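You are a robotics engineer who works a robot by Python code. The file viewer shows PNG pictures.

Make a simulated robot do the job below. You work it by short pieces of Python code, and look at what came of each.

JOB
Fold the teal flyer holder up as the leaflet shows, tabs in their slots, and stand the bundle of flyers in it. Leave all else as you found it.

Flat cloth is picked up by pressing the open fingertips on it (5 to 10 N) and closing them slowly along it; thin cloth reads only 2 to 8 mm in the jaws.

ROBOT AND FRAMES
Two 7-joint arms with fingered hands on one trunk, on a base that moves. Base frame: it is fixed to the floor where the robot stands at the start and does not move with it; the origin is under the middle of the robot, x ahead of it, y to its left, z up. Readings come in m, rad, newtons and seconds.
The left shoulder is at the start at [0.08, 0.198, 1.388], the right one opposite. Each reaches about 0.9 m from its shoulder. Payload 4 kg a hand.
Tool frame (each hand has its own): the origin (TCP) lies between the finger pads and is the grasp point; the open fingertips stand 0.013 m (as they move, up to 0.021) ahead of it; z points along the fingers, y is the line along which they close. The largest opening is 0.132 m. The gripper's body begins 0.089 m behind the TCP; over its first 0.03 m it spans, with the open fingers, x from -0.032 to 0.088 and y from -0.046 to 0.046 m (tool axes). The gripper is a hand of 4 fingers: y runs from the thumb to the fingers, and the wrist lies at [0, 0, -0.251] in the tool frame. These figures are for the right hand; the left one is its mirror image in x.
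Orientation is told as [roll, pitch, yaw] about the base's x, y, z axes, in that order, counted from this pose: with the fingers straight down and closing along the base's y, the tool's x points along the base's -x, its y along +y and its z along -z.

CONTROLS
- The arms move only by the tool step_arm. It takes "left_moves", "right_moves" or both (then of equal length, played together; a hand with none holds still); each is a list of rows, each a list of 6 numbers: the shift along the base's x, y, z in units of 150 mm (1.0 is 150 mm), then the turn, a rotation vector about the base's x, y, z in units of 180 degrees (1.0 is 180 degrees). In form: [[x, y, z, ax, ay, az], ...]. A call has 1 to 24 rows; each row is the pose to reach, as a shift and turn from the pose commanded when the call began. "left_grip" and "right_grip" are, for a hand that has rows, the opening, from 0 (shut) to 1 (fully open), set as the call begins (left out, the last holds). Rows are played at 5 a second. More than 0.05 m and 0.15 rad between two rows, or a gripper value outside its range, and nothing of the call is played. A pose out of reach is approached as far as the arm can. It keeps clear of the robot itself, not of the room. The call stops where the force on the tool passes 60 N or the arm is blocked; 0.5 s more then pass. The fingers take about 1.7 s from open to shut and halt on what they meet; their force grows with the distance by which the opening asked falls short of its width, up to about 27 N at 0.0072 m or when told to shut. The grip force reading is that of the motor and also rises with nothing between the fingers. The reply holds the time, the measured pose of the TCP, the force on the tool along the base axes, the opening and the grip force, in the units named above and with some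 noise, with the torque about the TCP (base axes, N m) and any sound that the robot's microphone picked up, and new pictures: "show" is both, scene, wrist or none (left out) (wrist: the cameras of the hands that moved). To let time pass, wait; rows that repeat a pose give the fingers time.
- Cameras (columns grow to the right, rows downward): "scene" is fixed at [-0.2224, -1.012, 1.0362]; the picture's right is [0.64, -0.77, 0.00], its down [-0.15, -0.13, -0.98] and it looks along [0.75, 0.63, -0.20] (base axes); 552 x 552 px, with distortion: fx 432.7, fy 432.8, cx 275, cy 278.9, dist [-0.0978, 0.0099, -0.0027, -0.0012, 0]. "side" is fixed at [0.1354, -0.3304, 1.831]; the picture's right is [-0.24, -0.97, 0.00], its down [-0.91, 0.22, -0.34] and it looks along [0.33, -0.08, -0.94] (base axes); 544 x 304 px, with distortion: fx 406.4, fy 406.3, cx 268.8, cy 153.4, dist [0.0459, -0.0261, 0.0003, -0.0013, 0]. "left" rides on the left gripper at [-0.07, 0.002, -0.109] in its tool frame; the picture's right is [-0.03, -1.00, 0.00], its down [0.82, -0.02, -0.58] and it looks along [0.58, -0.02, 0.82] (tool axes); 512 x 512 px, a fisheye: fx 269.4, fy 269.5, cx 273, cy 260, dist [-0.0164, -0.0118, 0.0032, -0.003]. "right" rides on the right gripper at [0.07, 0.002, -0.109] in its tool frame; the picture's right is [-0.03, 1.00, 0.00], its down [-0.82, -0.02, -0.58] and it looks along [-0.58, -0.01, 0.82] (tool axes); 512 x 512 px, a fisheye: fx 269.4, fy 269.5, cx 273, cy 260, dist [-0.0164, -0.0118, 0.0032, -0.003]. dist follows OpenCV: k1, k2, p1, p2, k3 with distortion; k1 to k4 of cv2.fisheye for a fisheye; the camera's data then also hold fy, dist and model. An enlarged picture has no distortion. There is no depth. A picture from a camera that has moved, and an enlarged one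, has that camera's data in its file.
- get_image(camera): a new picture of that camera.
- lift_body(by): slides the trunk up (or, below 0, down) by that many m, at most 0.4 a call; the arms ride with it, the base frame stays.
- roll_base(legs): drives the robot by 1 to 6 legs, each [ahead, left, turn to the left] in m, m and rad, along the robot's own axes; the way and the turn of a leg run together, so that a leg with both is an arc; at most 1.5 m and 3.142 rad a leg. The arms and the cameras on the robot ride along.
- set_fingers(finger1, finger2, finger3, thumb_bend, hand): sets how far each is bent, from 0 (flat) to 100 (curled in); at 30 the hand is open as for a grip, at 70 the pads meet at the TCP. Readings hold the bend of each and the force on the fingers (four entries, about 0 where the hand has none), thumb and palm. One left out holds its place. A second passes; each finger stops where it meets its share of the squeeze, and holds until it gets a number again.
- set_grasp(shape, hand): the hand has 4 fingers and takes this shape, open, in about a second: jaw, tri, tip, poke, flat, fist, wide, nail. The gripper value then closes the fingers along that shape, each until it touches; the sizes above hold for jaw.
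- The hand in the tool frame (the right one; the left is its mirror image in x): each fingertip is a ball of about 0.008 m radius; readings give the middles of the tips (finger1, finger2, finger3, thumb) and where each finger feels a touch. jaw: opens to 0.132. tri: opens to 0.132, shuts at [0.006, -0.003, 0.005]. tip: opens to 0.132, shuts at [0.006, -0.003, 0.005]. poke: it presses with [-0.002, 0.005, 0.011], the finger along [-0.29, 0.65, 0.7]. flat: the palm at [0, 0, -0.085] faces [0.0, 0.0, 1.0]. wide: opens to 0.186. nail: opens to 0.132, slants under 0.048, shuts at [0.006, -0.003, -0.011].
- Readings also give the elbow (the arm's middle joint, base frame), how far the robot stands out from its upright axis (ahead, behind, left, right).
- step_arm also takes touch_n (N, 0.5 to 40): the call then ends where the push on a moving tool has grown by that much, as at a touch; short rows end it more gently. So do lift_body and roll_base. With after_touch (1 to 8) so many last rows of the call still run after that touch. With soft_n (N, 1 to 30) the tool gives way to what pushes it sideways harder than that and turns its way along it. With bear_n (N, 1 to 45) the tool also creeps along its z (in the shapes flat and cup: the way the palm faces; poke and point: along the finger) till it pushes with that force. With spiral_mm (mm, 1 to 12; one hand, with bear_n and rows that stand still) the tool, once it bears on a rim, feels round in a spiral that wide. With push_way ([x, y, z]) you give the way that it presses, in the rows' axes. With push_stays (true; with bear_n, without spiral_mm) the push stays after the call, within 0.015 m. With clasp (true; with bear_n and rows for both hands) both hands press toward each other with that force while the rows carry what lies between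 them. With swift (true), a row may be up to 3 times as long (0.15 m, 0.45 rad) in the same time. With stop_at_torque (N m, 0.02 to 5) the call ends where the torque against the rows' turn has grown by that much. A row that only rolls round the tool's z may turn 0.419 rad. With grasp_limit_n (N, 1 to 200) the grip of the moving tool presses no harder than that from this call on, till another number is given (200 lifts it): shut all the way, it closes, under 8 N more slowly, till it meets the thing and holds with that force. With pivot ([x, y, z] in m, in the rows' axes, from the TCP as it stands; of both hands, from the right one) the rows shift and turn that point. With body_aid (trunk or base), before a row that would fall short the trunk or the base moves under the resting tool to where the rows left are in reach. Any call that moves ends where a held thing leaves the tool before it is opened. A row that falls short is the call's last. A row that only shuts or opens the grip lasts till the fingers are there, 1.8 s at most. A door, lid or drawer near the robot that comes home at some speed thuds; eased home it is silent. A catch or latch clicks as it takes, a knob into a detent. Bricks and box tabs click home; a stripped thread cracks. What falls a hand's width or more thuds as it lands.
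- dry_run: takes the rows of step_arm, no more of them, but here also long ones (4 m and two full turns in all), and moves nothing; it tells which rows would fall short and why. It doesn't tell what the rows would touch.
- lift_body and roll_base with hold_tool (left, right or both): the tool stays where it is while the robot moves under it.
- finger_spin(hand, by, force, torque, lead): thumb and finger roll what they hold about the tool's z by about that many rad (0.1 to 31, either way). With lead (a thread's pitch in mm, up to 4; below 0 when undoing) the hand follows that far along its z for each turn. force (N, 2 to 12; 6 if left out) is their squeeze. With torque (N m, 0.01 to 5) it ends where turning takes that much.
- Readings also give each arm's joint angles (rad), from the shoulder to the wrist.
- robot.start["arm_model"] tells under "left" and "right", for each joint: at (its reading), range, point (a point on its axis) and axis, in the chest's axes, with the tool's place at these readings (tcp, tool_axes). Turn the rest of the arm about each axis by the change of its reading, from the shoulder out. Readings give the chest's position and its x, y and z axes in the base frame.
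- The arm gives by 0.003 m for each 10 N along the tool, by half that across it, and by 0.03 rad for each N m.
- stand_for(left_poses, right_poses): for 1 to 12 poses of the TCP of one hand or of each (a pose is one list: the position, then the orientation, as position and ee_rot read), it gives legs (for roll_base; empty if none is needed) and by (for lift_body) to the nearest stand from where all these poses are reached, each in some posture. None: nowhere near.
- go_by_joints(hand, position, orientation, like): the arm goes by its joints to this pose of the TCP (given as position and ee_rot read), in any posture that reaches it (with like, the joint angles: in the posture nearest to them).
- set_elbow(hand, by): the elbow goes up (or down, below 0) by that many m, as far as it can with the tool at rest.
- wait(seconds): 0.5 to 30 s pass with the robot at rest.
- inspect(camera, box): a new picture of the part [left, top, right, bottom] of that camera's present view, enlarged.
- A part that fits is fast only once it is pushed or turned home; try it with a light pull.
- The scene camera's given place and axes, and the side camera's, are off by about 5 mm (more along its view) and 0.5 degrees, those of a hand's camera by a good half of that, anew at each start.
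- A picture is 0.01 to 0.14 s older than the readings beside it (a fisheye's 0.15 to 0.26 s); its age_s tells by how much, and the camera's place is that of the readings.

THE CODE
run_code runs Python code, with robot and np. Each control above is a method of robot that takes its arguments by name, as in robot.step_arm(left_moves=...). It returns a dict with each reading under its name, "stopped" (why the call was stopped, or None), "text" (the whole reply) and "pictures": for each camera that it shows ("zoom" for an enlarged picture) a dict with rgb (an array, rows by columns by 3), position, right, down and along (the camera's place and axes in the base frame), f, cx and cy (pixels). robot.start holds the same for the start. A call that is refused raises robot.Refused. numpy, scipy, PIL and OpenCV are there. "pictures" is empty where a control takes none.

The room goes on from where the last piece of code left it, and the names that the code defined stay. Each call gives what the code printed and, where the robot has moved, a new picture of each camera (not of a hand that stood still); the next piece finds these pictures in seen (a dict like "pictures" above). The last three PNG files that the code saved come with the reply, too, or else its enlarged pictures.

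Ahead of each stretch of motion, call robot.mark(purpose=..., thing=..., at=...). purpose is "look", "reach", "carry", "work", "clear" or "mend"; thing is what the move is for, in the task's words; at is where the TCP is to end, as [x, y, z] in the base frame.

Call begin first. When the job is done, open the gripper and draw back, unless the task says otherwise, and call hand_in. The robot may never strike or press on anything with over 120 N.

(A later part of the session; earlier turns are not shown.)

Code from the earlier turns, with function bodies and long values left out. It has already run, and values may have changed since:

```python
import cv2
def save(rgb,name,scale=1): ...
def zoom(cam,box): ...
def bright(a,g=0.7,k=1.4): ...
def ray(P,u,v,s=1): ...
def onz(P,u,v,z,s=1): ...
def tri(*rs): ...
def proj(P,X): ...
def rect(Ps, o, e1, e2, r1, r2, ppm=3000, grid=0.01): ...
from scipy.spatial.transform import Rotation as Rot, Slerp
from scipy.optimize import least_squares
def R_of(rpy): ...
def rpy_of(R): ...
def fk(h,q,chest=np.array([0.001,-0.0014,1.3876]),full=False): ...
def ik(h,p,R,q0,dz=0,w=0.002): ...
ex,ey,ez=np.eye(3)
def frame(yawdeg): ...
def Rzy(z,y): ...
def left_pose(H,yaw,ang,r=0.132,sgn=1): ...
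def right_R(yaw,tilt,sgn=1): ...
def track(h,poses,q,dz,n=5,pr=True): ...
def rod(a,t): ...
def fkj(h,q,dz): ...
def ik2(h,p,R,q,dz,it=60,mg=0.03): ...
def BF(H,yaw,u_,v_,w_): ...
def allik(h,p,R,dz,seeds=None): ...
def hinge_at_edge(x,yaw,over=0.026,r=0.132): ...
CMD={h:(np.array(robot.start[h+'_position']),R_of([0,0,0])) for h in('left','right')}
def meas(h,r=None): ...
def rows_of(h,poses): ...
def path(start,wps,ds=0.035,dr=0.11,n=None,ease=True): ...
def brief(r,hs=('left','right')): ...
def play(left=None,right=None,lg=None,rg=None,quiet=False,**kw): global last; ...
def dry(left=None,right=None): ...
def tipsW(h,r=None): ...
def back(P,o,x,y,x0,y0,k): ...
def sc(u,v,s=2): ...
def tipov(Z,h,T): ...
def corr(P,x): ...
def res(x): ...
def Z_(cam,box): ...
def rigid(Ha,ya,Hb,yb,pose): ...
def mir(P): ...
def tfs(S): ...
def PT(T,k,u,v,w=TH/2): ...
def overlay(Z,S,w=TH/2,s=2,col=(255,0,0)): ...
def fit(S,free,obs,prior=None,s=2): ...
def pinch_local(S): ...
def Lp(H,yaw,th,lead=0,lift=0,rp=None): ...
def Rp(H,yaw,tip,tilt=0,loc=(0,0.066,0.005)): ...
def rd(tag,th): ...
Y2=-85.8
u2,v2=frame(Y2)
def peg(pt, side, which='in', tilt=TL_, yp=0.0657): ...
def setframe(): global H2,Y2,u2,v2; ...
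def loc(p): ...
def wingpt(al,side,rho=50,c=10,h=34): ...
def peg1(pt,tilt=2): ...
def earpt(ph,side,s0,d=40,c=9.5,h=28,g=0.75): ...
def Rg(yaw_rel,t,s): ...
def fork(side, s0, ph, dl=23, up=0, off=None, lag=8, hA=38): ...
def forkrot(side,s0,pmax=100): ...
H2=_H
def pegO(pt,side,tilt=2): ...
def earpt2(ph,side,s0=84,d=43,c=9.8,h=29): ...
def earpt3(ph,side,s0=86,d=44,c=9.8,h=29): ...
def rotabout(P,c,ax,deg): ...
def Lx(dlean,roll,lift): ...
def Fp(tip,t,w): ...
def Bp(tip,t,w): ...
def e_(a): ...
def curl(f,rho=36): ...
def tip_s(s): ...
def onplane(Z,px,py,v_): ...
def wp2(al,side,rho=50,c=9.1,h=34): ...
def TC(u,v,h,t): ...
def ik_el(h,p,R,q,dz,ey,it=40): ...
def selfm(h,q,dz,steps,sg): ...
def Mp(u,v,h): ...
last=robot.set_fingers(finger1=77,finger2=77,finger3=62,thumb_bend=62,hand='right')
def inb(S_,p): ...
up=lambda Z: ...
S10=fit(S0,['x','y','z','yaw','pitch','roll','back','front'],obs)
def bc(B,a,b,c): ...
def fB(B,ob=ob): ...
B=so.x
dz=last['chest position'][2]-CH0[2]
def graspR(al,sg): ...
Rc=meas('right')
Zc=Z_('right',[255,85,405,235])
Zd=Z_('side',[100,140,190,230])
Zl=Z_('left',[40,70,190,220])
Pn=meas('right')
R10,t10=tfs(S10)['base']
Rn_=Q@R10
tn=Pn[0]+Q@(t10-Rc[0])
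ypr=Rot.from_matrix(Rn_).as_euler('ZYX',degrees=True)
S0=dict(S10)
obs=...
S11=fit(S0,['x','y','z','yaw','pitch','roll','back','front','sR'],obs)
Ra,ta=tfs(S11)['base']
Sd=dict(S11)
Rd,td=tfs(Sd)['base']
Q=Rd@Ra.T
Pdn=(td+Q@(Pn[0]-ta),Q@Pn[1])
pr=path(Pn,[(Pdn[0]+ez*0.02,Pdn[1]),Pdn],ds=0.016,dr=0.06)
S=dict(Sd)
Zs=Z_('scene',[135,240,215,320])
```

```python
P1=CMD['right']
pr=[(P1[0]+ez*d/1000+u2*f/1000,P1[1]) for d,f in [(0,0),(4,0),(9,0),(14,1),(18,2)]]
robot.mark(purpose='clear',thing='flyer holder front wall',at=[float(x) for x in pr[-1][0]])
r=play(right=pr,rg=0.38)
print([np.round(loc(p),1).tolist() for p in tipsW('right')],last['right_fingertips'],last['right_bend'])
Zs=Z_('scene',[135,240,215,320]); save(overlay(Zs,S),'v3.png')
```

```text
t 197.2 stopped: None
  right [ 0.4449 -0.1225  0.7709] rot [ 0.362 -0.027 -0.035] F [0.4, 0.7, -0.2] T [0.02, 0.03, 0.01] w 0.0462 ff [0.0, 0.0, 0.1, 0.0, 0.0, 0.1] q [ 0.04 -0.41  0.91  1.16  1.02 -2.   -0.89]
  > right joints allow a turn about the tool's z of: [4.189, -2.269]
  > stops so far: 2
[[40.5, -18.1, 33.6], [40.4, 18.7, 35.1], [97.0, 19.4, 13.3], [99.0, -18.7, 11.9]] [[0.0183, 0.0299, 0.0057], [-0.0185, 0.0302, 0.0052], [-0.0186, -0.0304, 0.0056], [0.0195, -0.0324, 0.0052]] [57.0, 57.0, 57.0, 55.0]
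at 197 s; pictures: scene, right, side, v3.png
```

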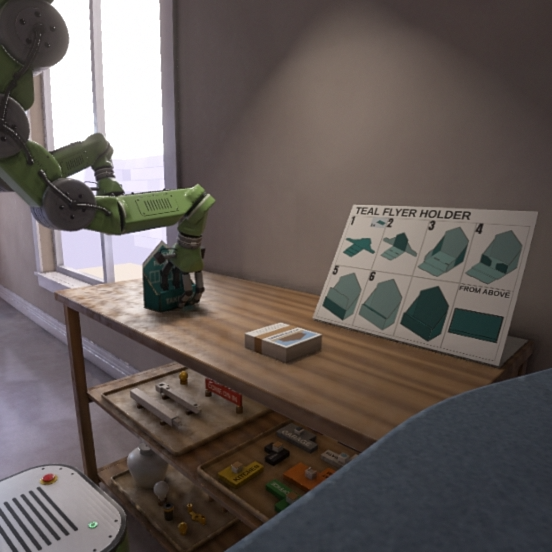

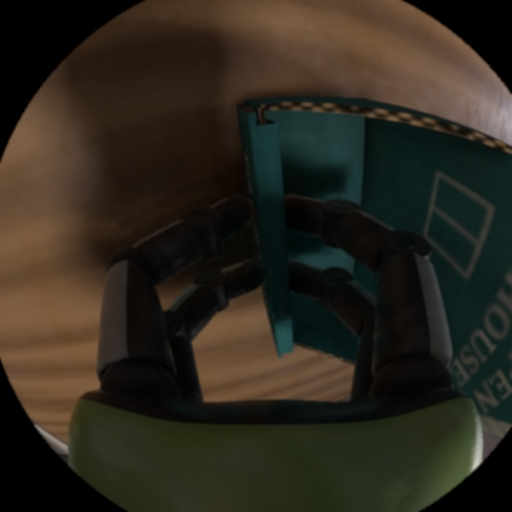

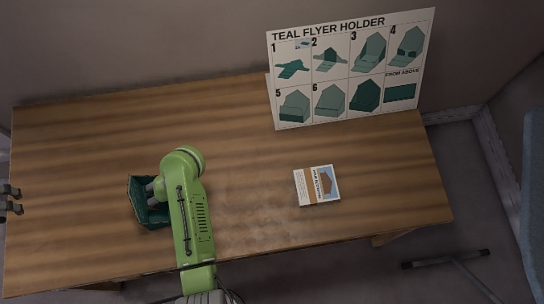

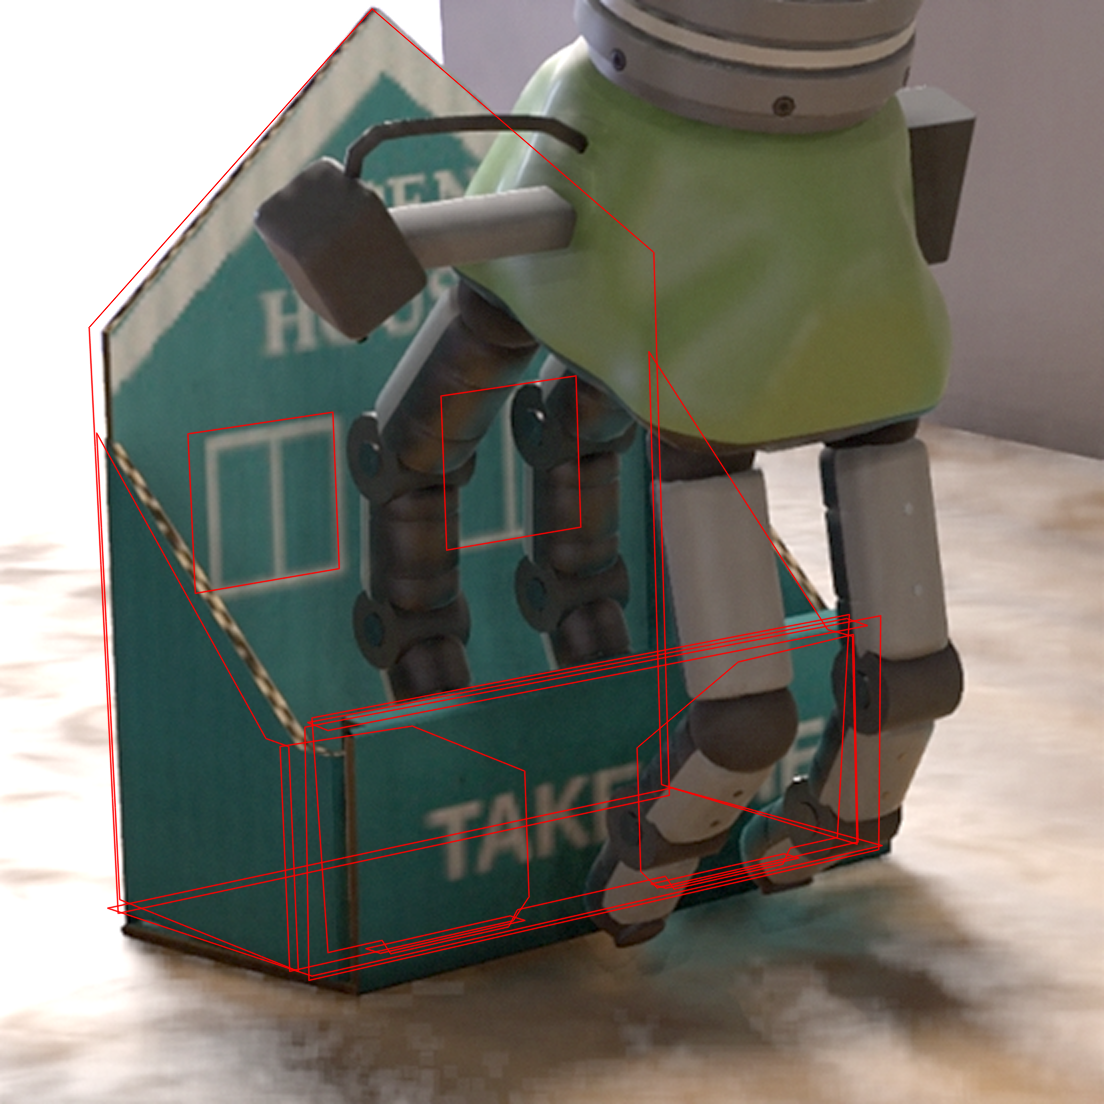

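```python
AL=20
e1,e2=frame(B[2]); Rg_=graspR(AL,1); Bc=bc(B,0,0,0)
tipmid=Bc+e1*(B[3]/2-0.009-0.018*np.cos(np.radians(AL)))+ez*0.0185
pg=tipmid-Rg_[:,2]*0.005; Pg=(pg,Rg_); Ppre=(pg+ez*0.055-e1*0.005,Rg_)
P0=CMD['right']; sl=Slerp([0,1],Rot.from_matrix([P0[1],Rg_]))
Pa=(P0[0]+ez*0.04+u2*0.004,P0[1]); Pb=(P0[0]+ez*0.068+u2*0.05,sl(0.1).as_matrix()); Pc=(np.array([0.41,-0.40,0.855]),sl(0.7).as_matrix())
reach=path(P0,[Pa,Pb,Pc,Ppre],ds=0.04,dr=0.125); print(len(reach))
dry(right=reach+[Pg])
# carry test in the model
Rb0=np.c_[e1,e2,ez]; Rb1=np.c_[ez,np.cross(u2,ez),u2]; Rf=Rb1@Rb0.T@Rg_
pf=BF(H2,Y2,8+38,0,1.1)+Rb1@Rb0.T@(pg-(Bc-e1*B[3]/2+ez*B[5]/2)); print(loc(pf),Rf[:,2])
def carry(Pl,Pf,n):
    Rm=Pf[1]@rod(np.array([0,0,1.]),np.pi); sl=Slerp([0,1],Rot.from_matrix([Pl[1],Rm]))
    return [(Pl[0]*(1-s)+Pf[0]*s,sl(s).as_matrix()@rod(np.array([0,0,1.]),-np.pi*s)) for s in np.linspace(0,1,n+1)[1:]]
Pl=(pg+ez*0.13,Rg_); Pf=(pf+ez*0.07,Rf)
dry(right=[Pa,Pb,Pc,Ppre,Pg,Pl]+carry(Pl,Pf,12)+[(pf,Rf)])
q=np.array(last['right_joint angles'])
for p,R in reach+[Pg,Pl]+carry(Pl,Pf,12)+[(pf,Rf)]:
    q,e,m=ik2('right',p,R,q,dz); print(np.round(p,3),np.round(q,2),round(e,3))
```

```text
17
every row is in reach
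right fingertips at the last pose, as now bent (base frame): [[0.415, -0.536, 0.766], [0.413, -0.57, 0.753], [0.351, -0.565, 0.754], [0.352, -0.531, 0.766]]
[54.0318  0.     86.3628] [ 0.0328  0.9391 -0.342 ]
every row is in reach
right fingertips at the last pose, as now bent (base frame): [[0.413, -0.107, 0.81], [0.414, -0.094, 0.844], [0.476, -0.097, 0.844], [0.476, -0.109, 0.809]]
[ 0.445 -0.125  0.794] [ 0.04 -0.31  0.72  1.37  1.13 -2.18 -0.74] 0.0
[ 0.445 -0.13   0.815] [ 0.06 -0.33  0.78  1.39  1.2  -2.27 -0.66] 0.0
[ 0.444 -0.158  0.833] [ 0.13 -0.37  0.9   1.34  1.26 -2.35 -0.57] 0.0
[ 0.442 -0.186  0.84 ] [ 0.21 -0.4   0.97  1.28  1.29 -2.4  -0.52] 0.0
[ 0.44  -0.213  0.844] [ 0.28 -0.41  1.03  1.22  1.31 -2.43 -0.45] 0.0
[ 0.437 -0.239  0.847] [ 0.35 -0.41  1.09  1.16  1.32 -2.46 -0.39] 0.0
[ 0.433 -0.266  0.85 ] [ 0.42 -0.4   1.12  1.11  1.34 -2.49 -0.31] 0.0
[ 0.429 -0.293  0.852] [ 0.49 -0.38  1.14  1.06  1.36 -2.53 -0.23] 0.0
[ 0.424 -0.32   0.853] [ 0.56 -0.35  1.16  1.    1.37 -2.56 -0.16] 0.0
[ 0.419 -0.348  0.854] [ 0.62 -0.31  1.17  0.94  1.37 -2.57 -0.09] 0.0
[ 0.414 -0.378  0.855] [ 0.68 -0.25  1.17  0.87  1.37 -2.58 -0.03] 0.0
[ 0.409 -0.408  0.855] [ 0.75 -0.18  1.16  0.79  1.35 -2.58  0.01] 0.0
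[ 0.403 -0.439  0.851] [ 0.8  -0.09  1.11  0.71  1.31 -2.55  0.03] 0.0
[ 0.398 -0.47   0.843] [ 0.85  0.01  1.04  0.64  1.26 -2.51  0.03] 0.0
[ 0.393 -0.499  0.835] [ 0.9   0.13  0.93  0.6   1.21 -2.46  0.03] 0.0
[ 0.388 -0.525  0.826] [ 0.94  0.25  0.78  0.61  1.17 -2.44  0.05] 0.0
[ 0.384 -0.547  0.819] [ 0.97  0.36  0.63  0.62  1.14 -2.4   0.06] 0.0
[ 0.384 -0.552  0.764] [ 0.98  0.51  0.31  0.66  0.99 -2.19 -0.12] 0.0
[ 0.384 -0.552  0.894] [ 0.98  0.32  0.93  0.49  1.34 -2.66  0.28] 0.0
[ 0.389 -0.515  0.895] [ 0.95  0.23  1.03  0.45  1.48 -2.74  0.14] 0.0
[ 0.394 -0.478  0.895] [ 0.92  0.14  1.12  0.42  1.61 -2.82 -0.01] 0.0
[ 0.399 -0.44   0.895] [ 0.88  0.06  1.23  0.37  1.69 -2.83 -0.21] 0.0
[ 0.404 -0.403  0.896] [ 0.84 -0.02  1.31  0.33  1.76 -2.83 -0.42] 0.0
[ 0.409 -0.366  0.896] [ 0.8  -0.1   1.36  0.33  1.84 -2.83 -0.63] 0.0
[ 0.414 -0.329  0.896] [ 0.76 -0.17  1.39  0.35  1.92 -2.83 -0.84] 0.0
[ 0.419 -0.292  0.897] [ 0.71 -0.23  1.37  0.42  2.01 -2.83 -1.03] 0.0
[ 0.425 -0.255  0.897] [ 0.65 -0.27  1.31  0.54  2.11 -2.83 -1.21] 0.0
[ 0.43  -0.217  0.897] [ 0.6  -0.29  1.19  0.7   2.18 -2.8  -1.41] 0.0
[ 0.435 -0.18   0.898] [ 0.53 -0.29  1.07  0.83  2.2  -2.71 -1.67] 0.0
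[ 0.44  -0.143  0.898] [ 0.46 -0.26  0.89  0.99  2.2  -2.61 -1.94] 0.0
[ 0.445 -0.106  0.898] [ 0.38 -0.19  0.67  1.16  2.19 -2.48 -2.23] 0.0
[ 0.445 -0.106  0.828] [ 0.38 -0.03  0.38  1.11  2.05 -2.36 -2.49] 0.0
at 197 s; pictures: scene, side
```

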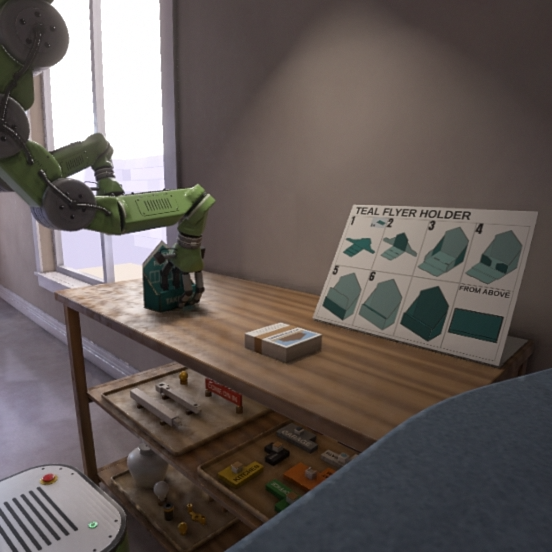

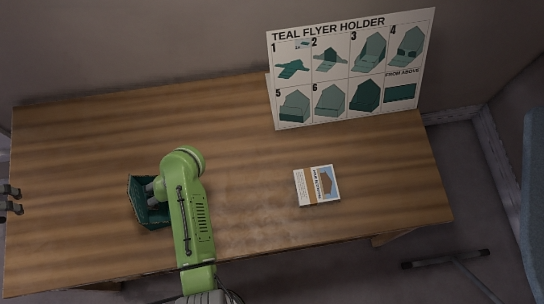

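```python
Pb=(P0[0]+ez*0.066+u2*0.045+np.array([0.008,0,0]),sl(0.08).as_matrix()); Pb2=(np.array([0.462,-0.28,0.85]),sl(0.38).as_matrix()); Pc=(np.array([0.425,-0.42,0.85]),sl(0.75).as_matrix())
reach=path(P0,[Pa,Pb,Pb2,Pc,Ppre],ds=0.04,dr=0.125); print(len(reach),[np.round(loc(p[0]),0).tolist() for p in reach[:4]])
robot.mark(purpose='clear',thing='flyer holder',at=[float(x) for x in reach[2][0]])
r=play(right=reach[:3])
Zc=Z_('right',[250,60,512,400]); Zc2=Z_('right',[290,110,400,220]); Zc3=Z_('right',[290,280,400,390])
if not r['stopped']:
    robot.mark(purpose='reach',thing='bundle of flyers',at=[float(x) for x in Ppre[0]])
    r=play(right=reach[3:],rg=1.0)
save(up(Zc),'v1.png'); save(up(Zc2),'v2.png'); save(up(Zc3),'v3.png')
```

```text
18 [[73.0, 0.0, 51.0], [78.0, 1.0, 72.0], [102.0, 6.0, 89.0], [129.0, 10.0, 97.0]]
t 198.4 stopped: None
  right [ 0.4488 -0.1541  0.8317] rot [ 0.361 -0.001 -0.124] F [0.6, -0.1, 0.2] T [0.03, 0.01, 0.0] w 0.0505 ff [0.1, 0.0, 0.0, 0.0, 0.1, 0.0] q [ 0.13 -0.47  1.11  1.16  1.16 -2.22 -0.7 ]
  > right joints allow a turn about the tool's z of: [3.84, -2.618]
  > stops so far: 2
t 201.9 stopped: None
  right [ 0.3818 -0.5486  0.8186] rot [-0.006  0.356 -1.646] F [0.6, -0.4, 0.3] T [-0.02, -0.01, 0.0] w 0.1314 ff [0.0, 0.0, 0.0, 0.1, 0.0, 0.0] q [ 0.98  0.34  0.83  0.36  1.05 -2.28 -0.05]
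  > right joints allow a turn about the tool's z of: [3.142, -3.316]
  > stops so far: 2
at 202 s; pictures: scene, right, side, v1.png, v2.png, v3.png
```

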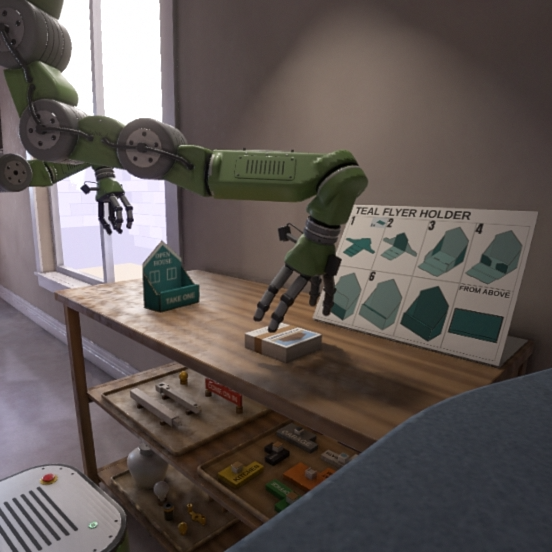

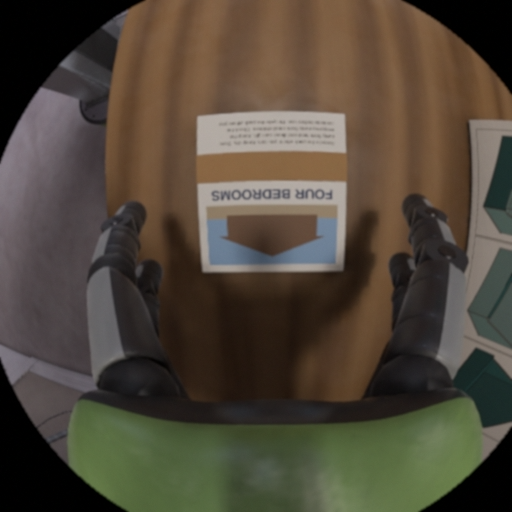

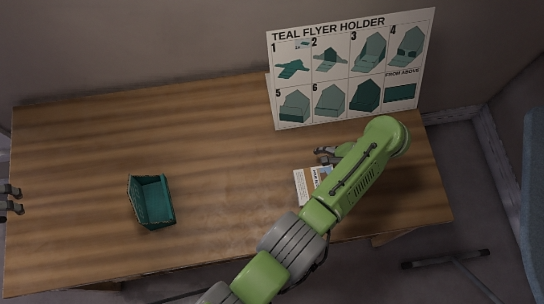

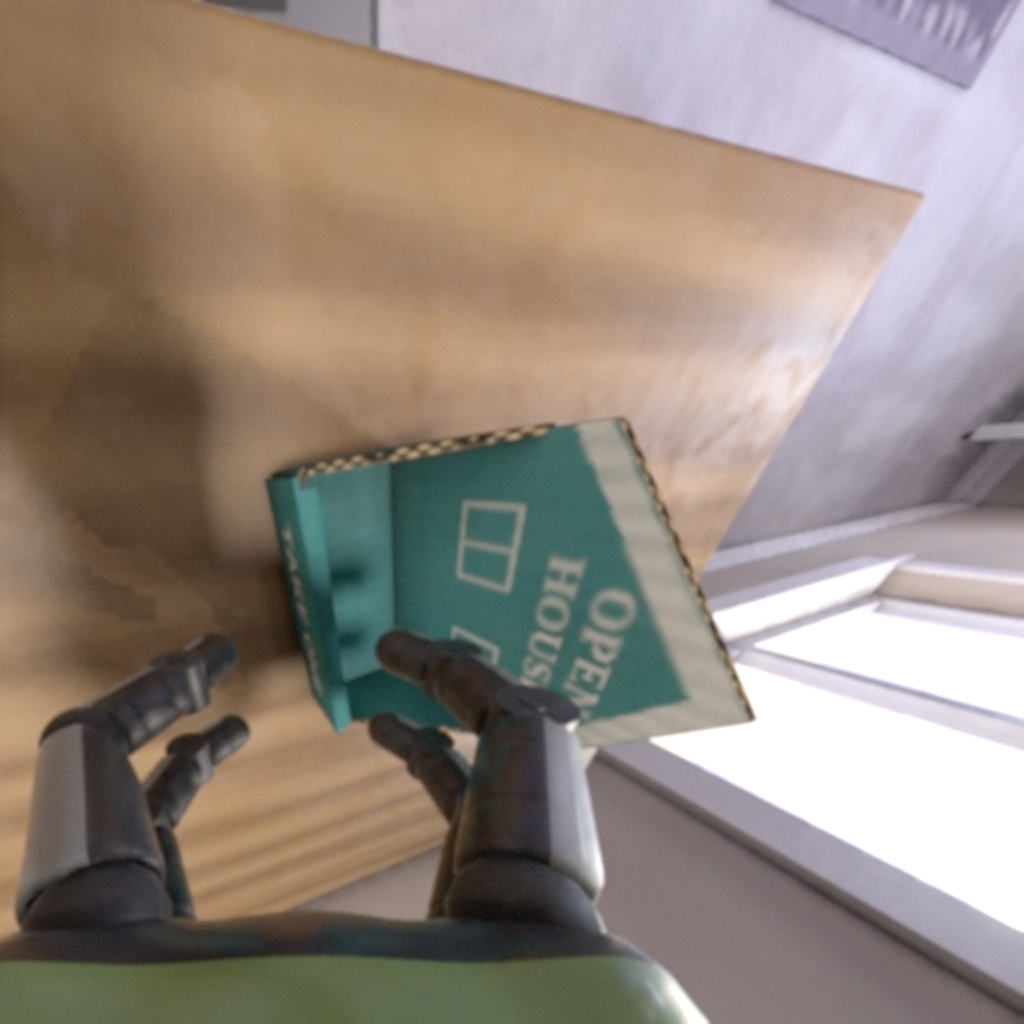

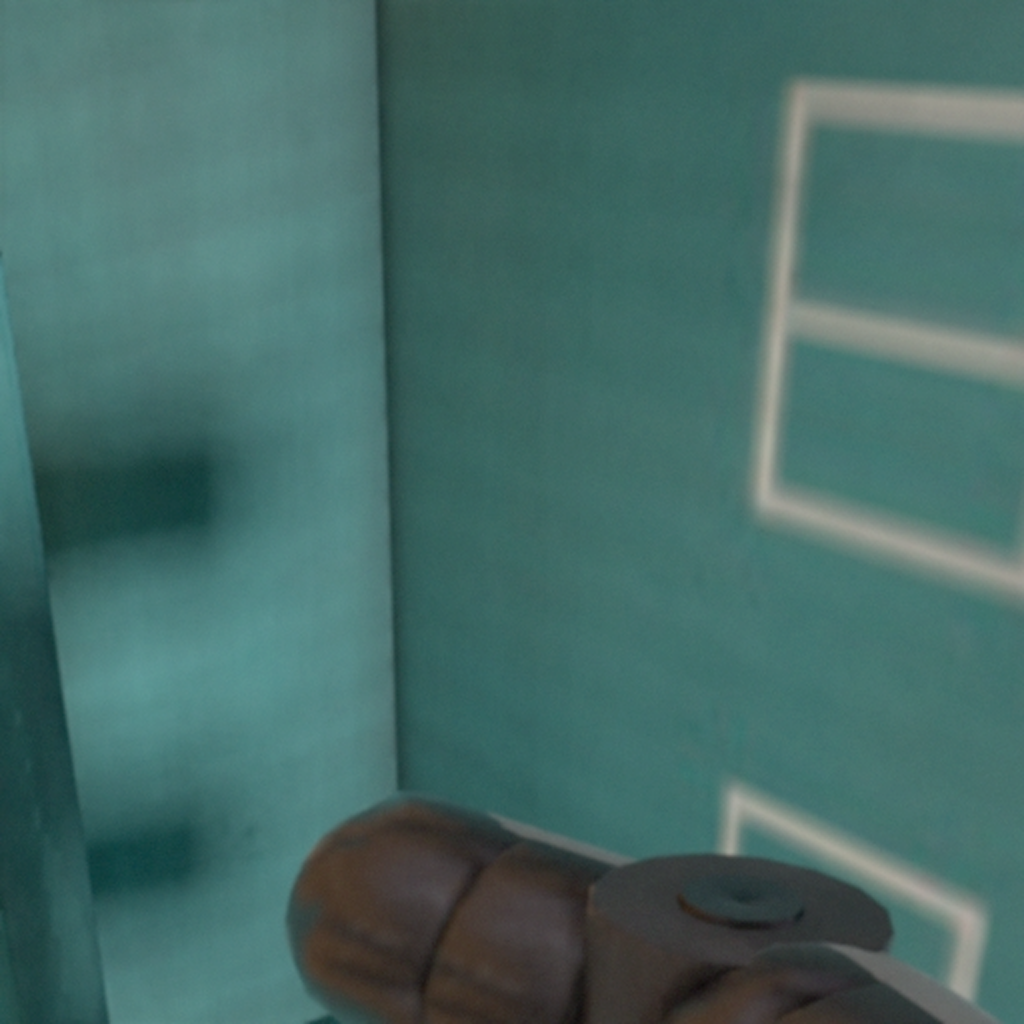

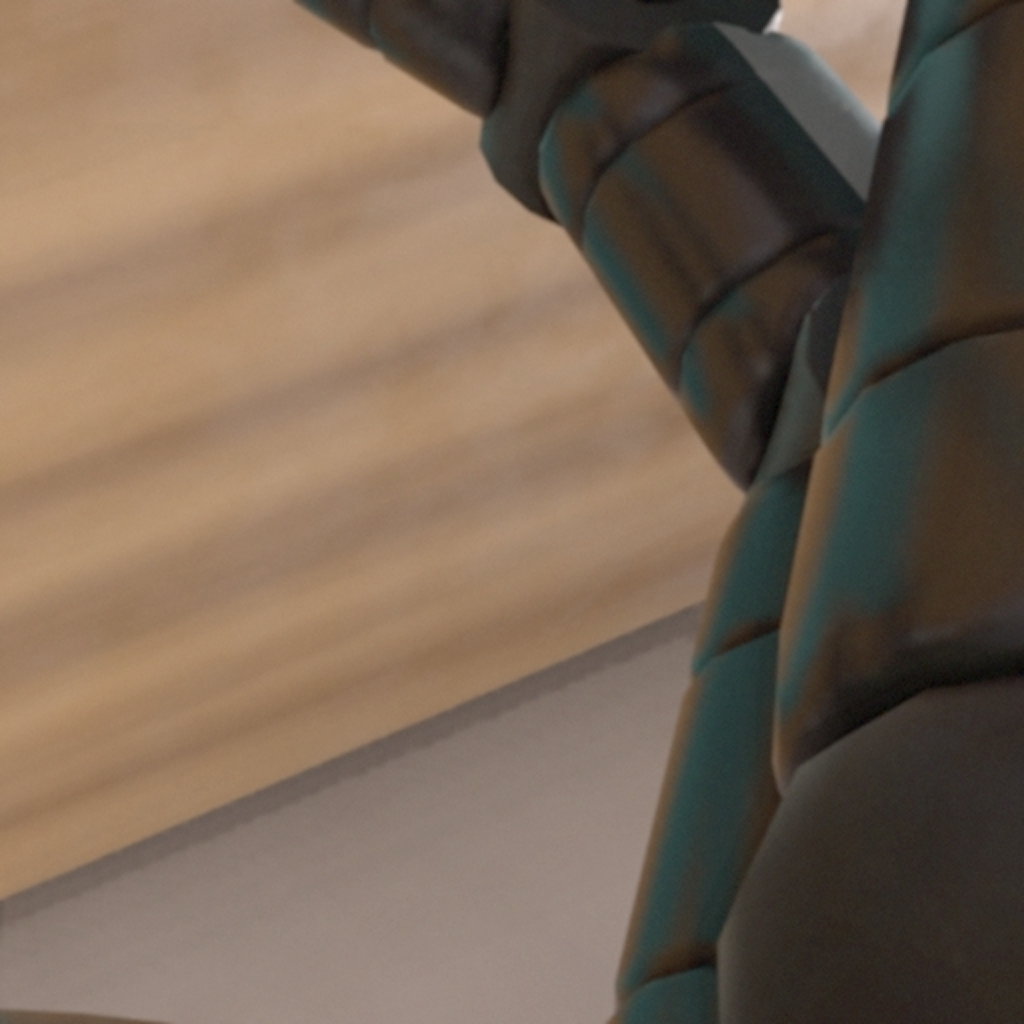

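```python
Zs=Z_('scene',[132,235,212,315]); Zd=Z_('side',[115,168,190,236]); Zw=Z_('right',[180,100,362,282])
im=up(Zw)
for c in [(a,b,1) for a in (-1,1) for b in (-1,1)]:
    p=(proj(Zw,bc(B,*c))[0]+.5)*2-.5; cv2.circle(im,tuple(int(x) for x in p),5,(255,0,0),1); print(c,np.round(p))
save(up(Zs),'v1.png'); save(cv2.resize(bright(Zd['rgb']),None,fx=3,fy=3,interpolation=cv2.INTER_CUBIC),'v2.png'); save(im,'v3.png')
```

```text
(-1, -1, 1) [146. 151.]
(-1, 1, 1) [930. 124.]
(1, -1, 1) [223. 969.]
(1, 1, 1) [887. 955.]
at 202 s; pictures: v1.png, v2.png, v3.png
```

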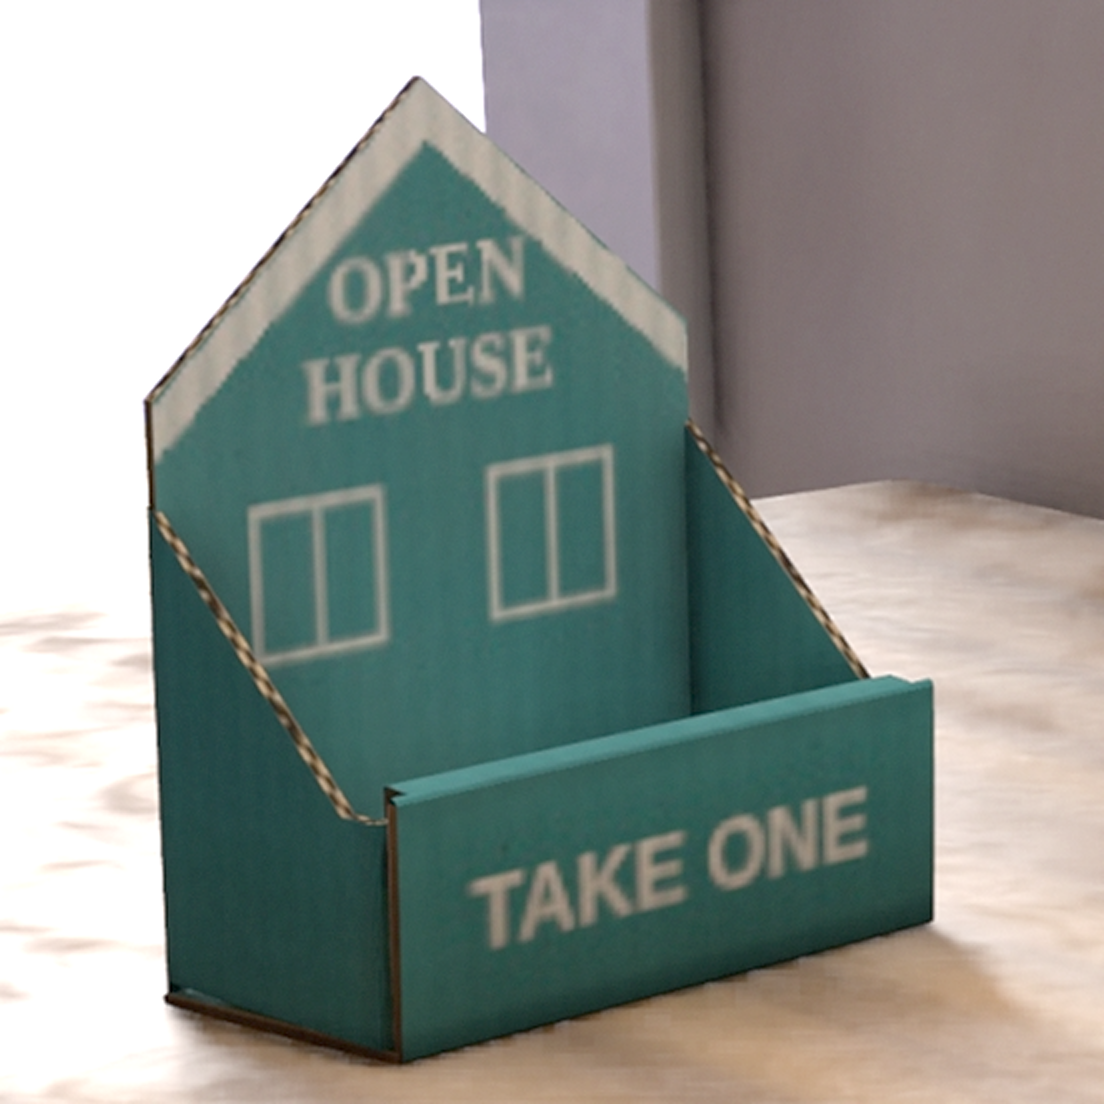

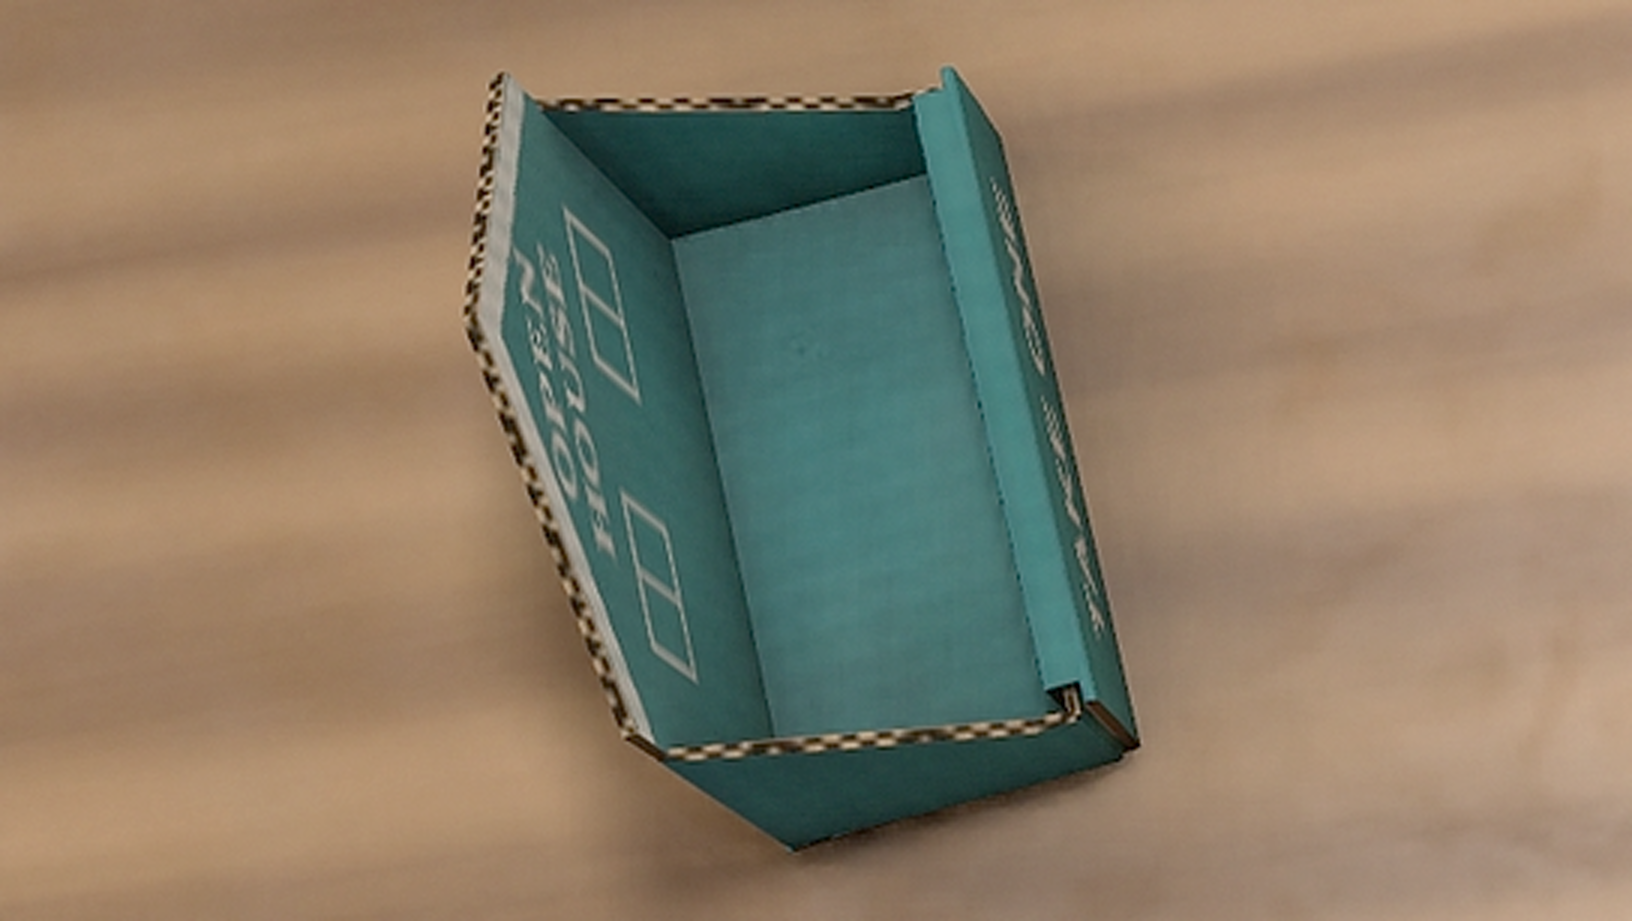

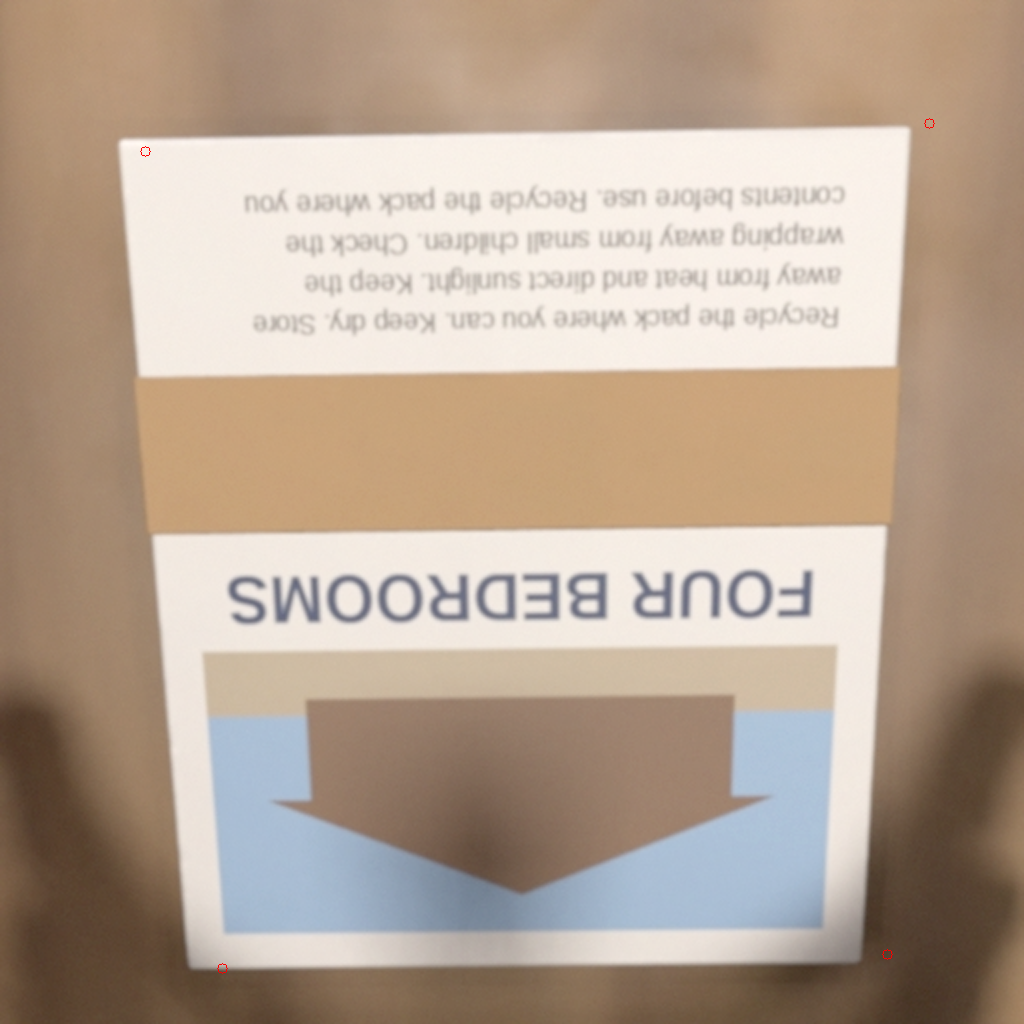

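```python
obw=[(Zw,(-1,-1,1),(119,139)),(Zw,(-1,1,1),(911,126)),(Zw,(1,-1,1),(189,970)),(Zw,(1,1,1),(862,962))]
s_=least_squares(lambda x:fB(np.r_[x[:3],B[3:5],x[3]],obw),np.r_[B[:3],B[5]],x_scale=[.001,.001,1,.001]); print(np.round(s_.x,4),np.round(s_.fun,1))
Bw=np.r_[s_.x[:3],B[3:]]
k=lambda u,v:((u+.5)*2/3-.5,(v+.5)*2/3-.5)
obs=[(Zs,'back',(-168.8,0,1.1),(419,76)),(Zs,'back',(-114,-63.8,-1.1),(144,401)),(Zs,'back',(-114,63.8,1.1),(685,321)),(Zs,'base',(-1,-65.3,-1.1),(165,1001)),(Zs,'front',(118.4,-65.3,-1.1),(397,806)),(Zs,'front',(118.4,65.3,-1.1),(933,684)),
 (Zs,'front',(70,-65.3,-1.1),(402,1061)),(Zs,'front',(70,65.3,-1.1),(933,920)),(Zs,'sR',(-45,-121,0),(352,818)),(Zs,'strip',(125,-61.2,-1.1),(384,786)),(Zs,'strip',(125,61.2,-1.1),(892,675)),
 (Zd,'back',(-168.8,0,-1.1),k(464,320)),(Zd,'back',(-114,63.8,-1.1),k(497,72)),(Zd,'back',(-114,-63.8,-1.1),k(620,738)),(Zd,'base',(-1,-65.3,-1.1),k(792,853)),(Zd,'front',(70,-65.3,-1.1),k(1141,747)),(Zd,'front',(70,65.3,-1.1),k(1001,137)),
 (Zd,'front',(118.4,65.3,-1.1),k(953,67)),(Zd,'front',(118.4,-65.3,-1.1),k(1098,700)),(Zd,'strip',(125,-61.2,-1.1),k(1045,688)),(Zd,'strip',(125,61.2,-1.1),k(914,96)),
 (Zd,'sR',(-45,-129,0),k(1075,714)),(Zd,'sR',(-45,-121,0),k(1043,721)),(Zd,'sL',(-45,121,0),k(903,101)),(Zd,'base',(1.1,62.7,1.1),k(672,239))]
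S12=fit(S,['x','y','yaw','back','front','strip','sR','sL'],obs,prior={'strip':(90,10)})
S12['inner']=180-S12['strip']
save(overlay(Zd,S12,s=3),'v2.png')
```

```text
[  0.3823  -0.5211 -95.0188   0.0324] [-0.1  0.1  0.1 -0.2  0.2 -0.2 -0.1  0.2]
{'x': 0.4414, 'y': -0.0601, 'yaw': -87.1, 'back': 91.4, 'front': 89.4, 'strip': 87.9, 'sR': 88.5, 'sL': 90.8} res mm [ 0.1  1.3 -0.2  0.9 -0.2  0.8 -0.4  0.5 -0.7 -0.2 -0.4  0.   0.5  0.3  0.7  0.1 -0.8  0.4  0.1  0.2 -0.7  0.1  0.6  0.1 -0.2  0.5  0.9 -0.6 -0.7 -0.5  1.
 -0.7  1.5 -0.3 -0.  -0.2 -0.6 -0.5  0.8 -0.2  0.7 -0.4 -0.3 -0.5 -2.1  0.3 -1.5  0.3  0.1  0.5 -0.2]
at 202 s; pictures: v2.png
```

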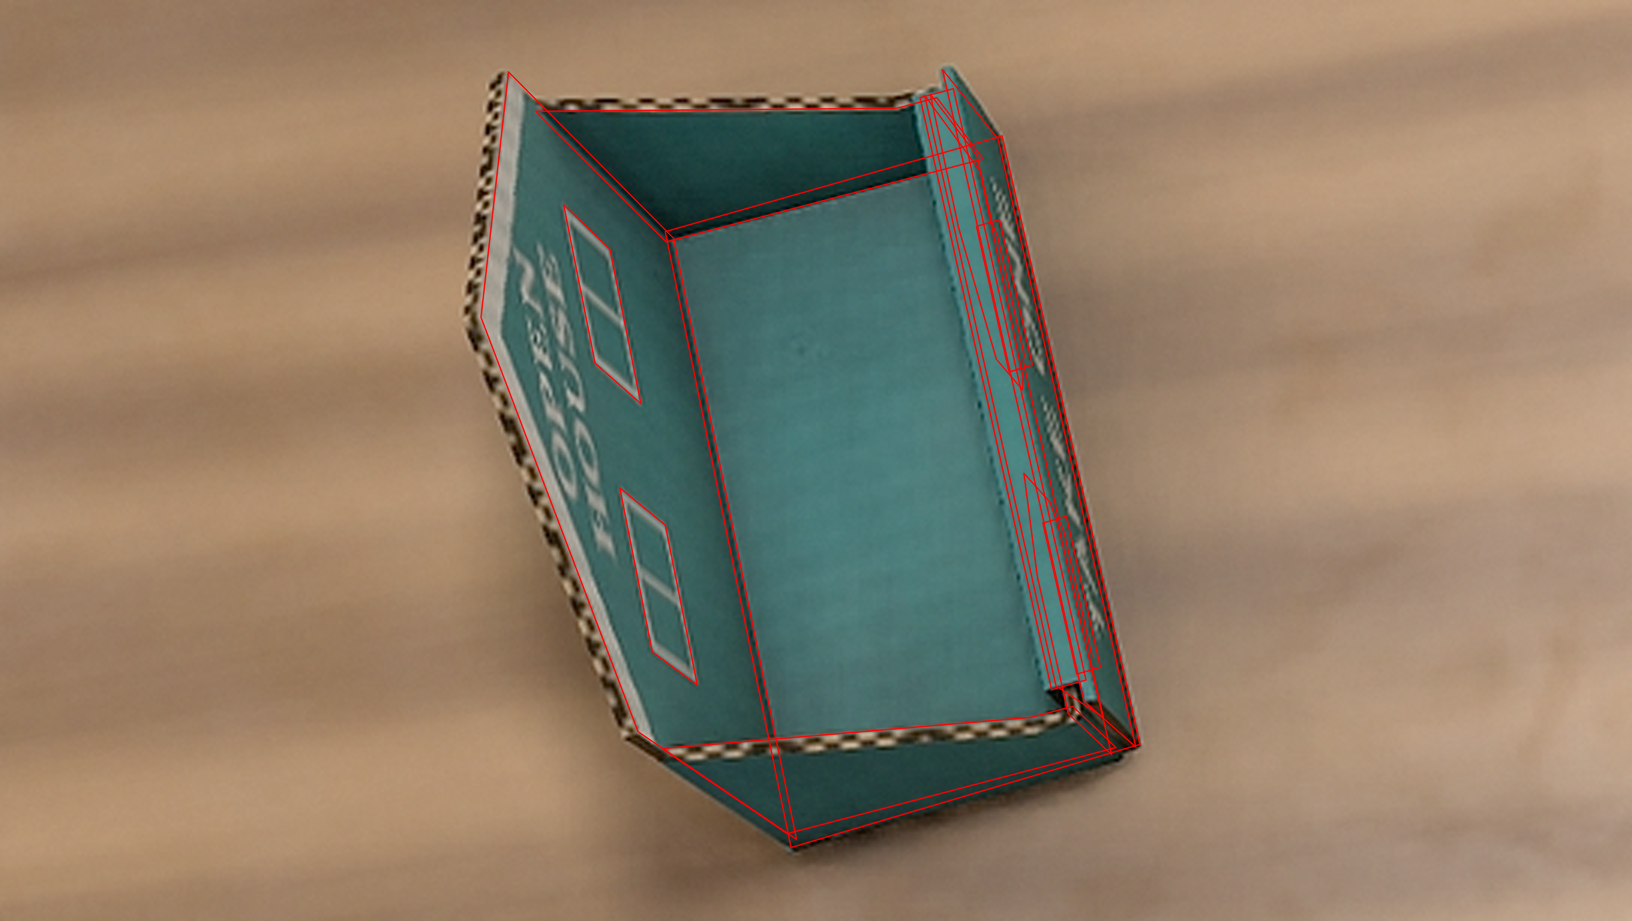

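```python
S=dict(S12); setframe()
e1,e2=frame(Bw[2]); Rg_=graspR(AL,1); Bc=bc(Bw,0,0,0)
tipmid=Bc+e1*(B[3]/2-0.009-0.018*np.cos(np.radians(AL)))+ez*0.0192
pg=tipmid-Rg_[:,2]*0.005; Pg=(pg,Rg_)
CMD['right']=meas('right')
robot.mark(purpose='reach',thing='bundle of flyers',at=[float(x) for x in pg])
r=play(right=path(CMD['right'],[Pg],n=5),rg=0.92)
print(np.round([( (p-Bc)@e1,(p-Bc)@e2,(p-Bc)[2]) for p in tipsW('right')],4))
if not r['stopped'] and abs(r['right_contact_force'][2])<4:
    r=play(right=[Pg],rg=0.0,grasp_limit_n=16)
    print(np.round([( (p-Bc)@e1,(p-Bc)@e2,(p-Bc)[2]) for p in tipsW('right')],4),last['right_fingertips'])
Zs=Z_('scene',[238,285,328,375])
```

```text
OFF right [ 0.0059 -0.0025  0.0143]
t 203.4 stopped: None
  right [ 0.3855 -0.554   0.7792] rot [-0.052  0.315 -1.672] F [9.3, 0.0, 24.8] T [-0.28, 2.13, 0.05] w 0.1216 ff [0.1, 0.1, 24.9, 0.0, 0.1, 0.1] q [ 0.96  0.45  0.61  0.37  0.89 -2.11 -0.14]
  > right_touch: [-, -, [-0.0233, -0.0866, 0.0059], -]
  > right joints allow a turn about the tool's z of: [3.316, -2.967]
  > stops so far: 2
[[ 0.0133  0.0738  0.0349]
 [ 0.0477  0.0738  0.0247]
 [ 0.05   -0.0736  0.0368]
 [ 0.0125 -0.0626  0.0412]]
at 203 s; pictures: scene, right, side, 398_zoom.png
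```

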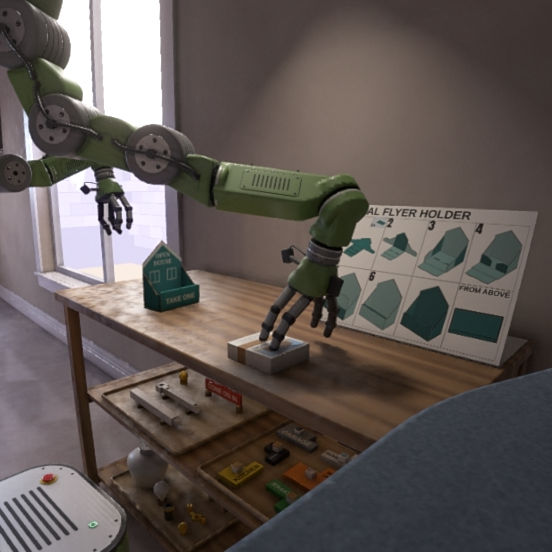

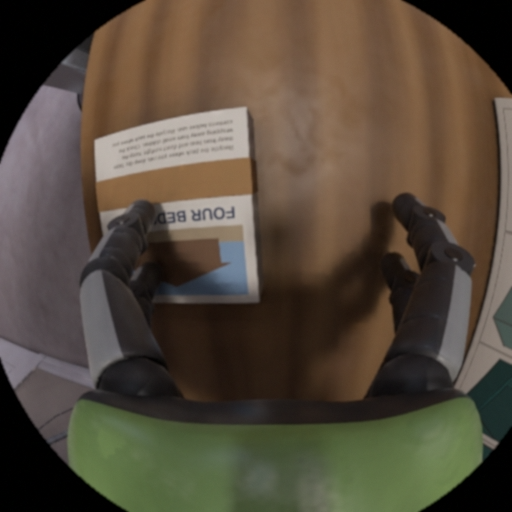

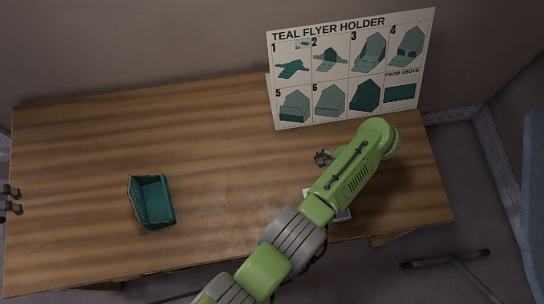

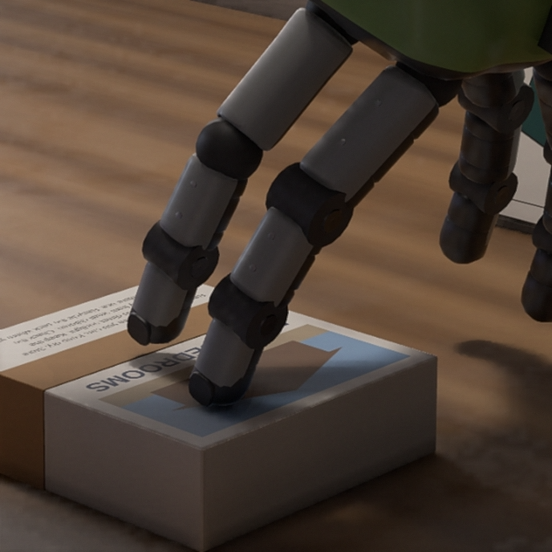

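```python
Zs=Z_('scene',[222,300,317,395]); Zw=Z_('right',[80,95,290,315])
save(up(Zs),'v1.png'); save(up(Zw),'v2.png')
```

```text
at 203 s; pictures: v1.png, v2.png
```

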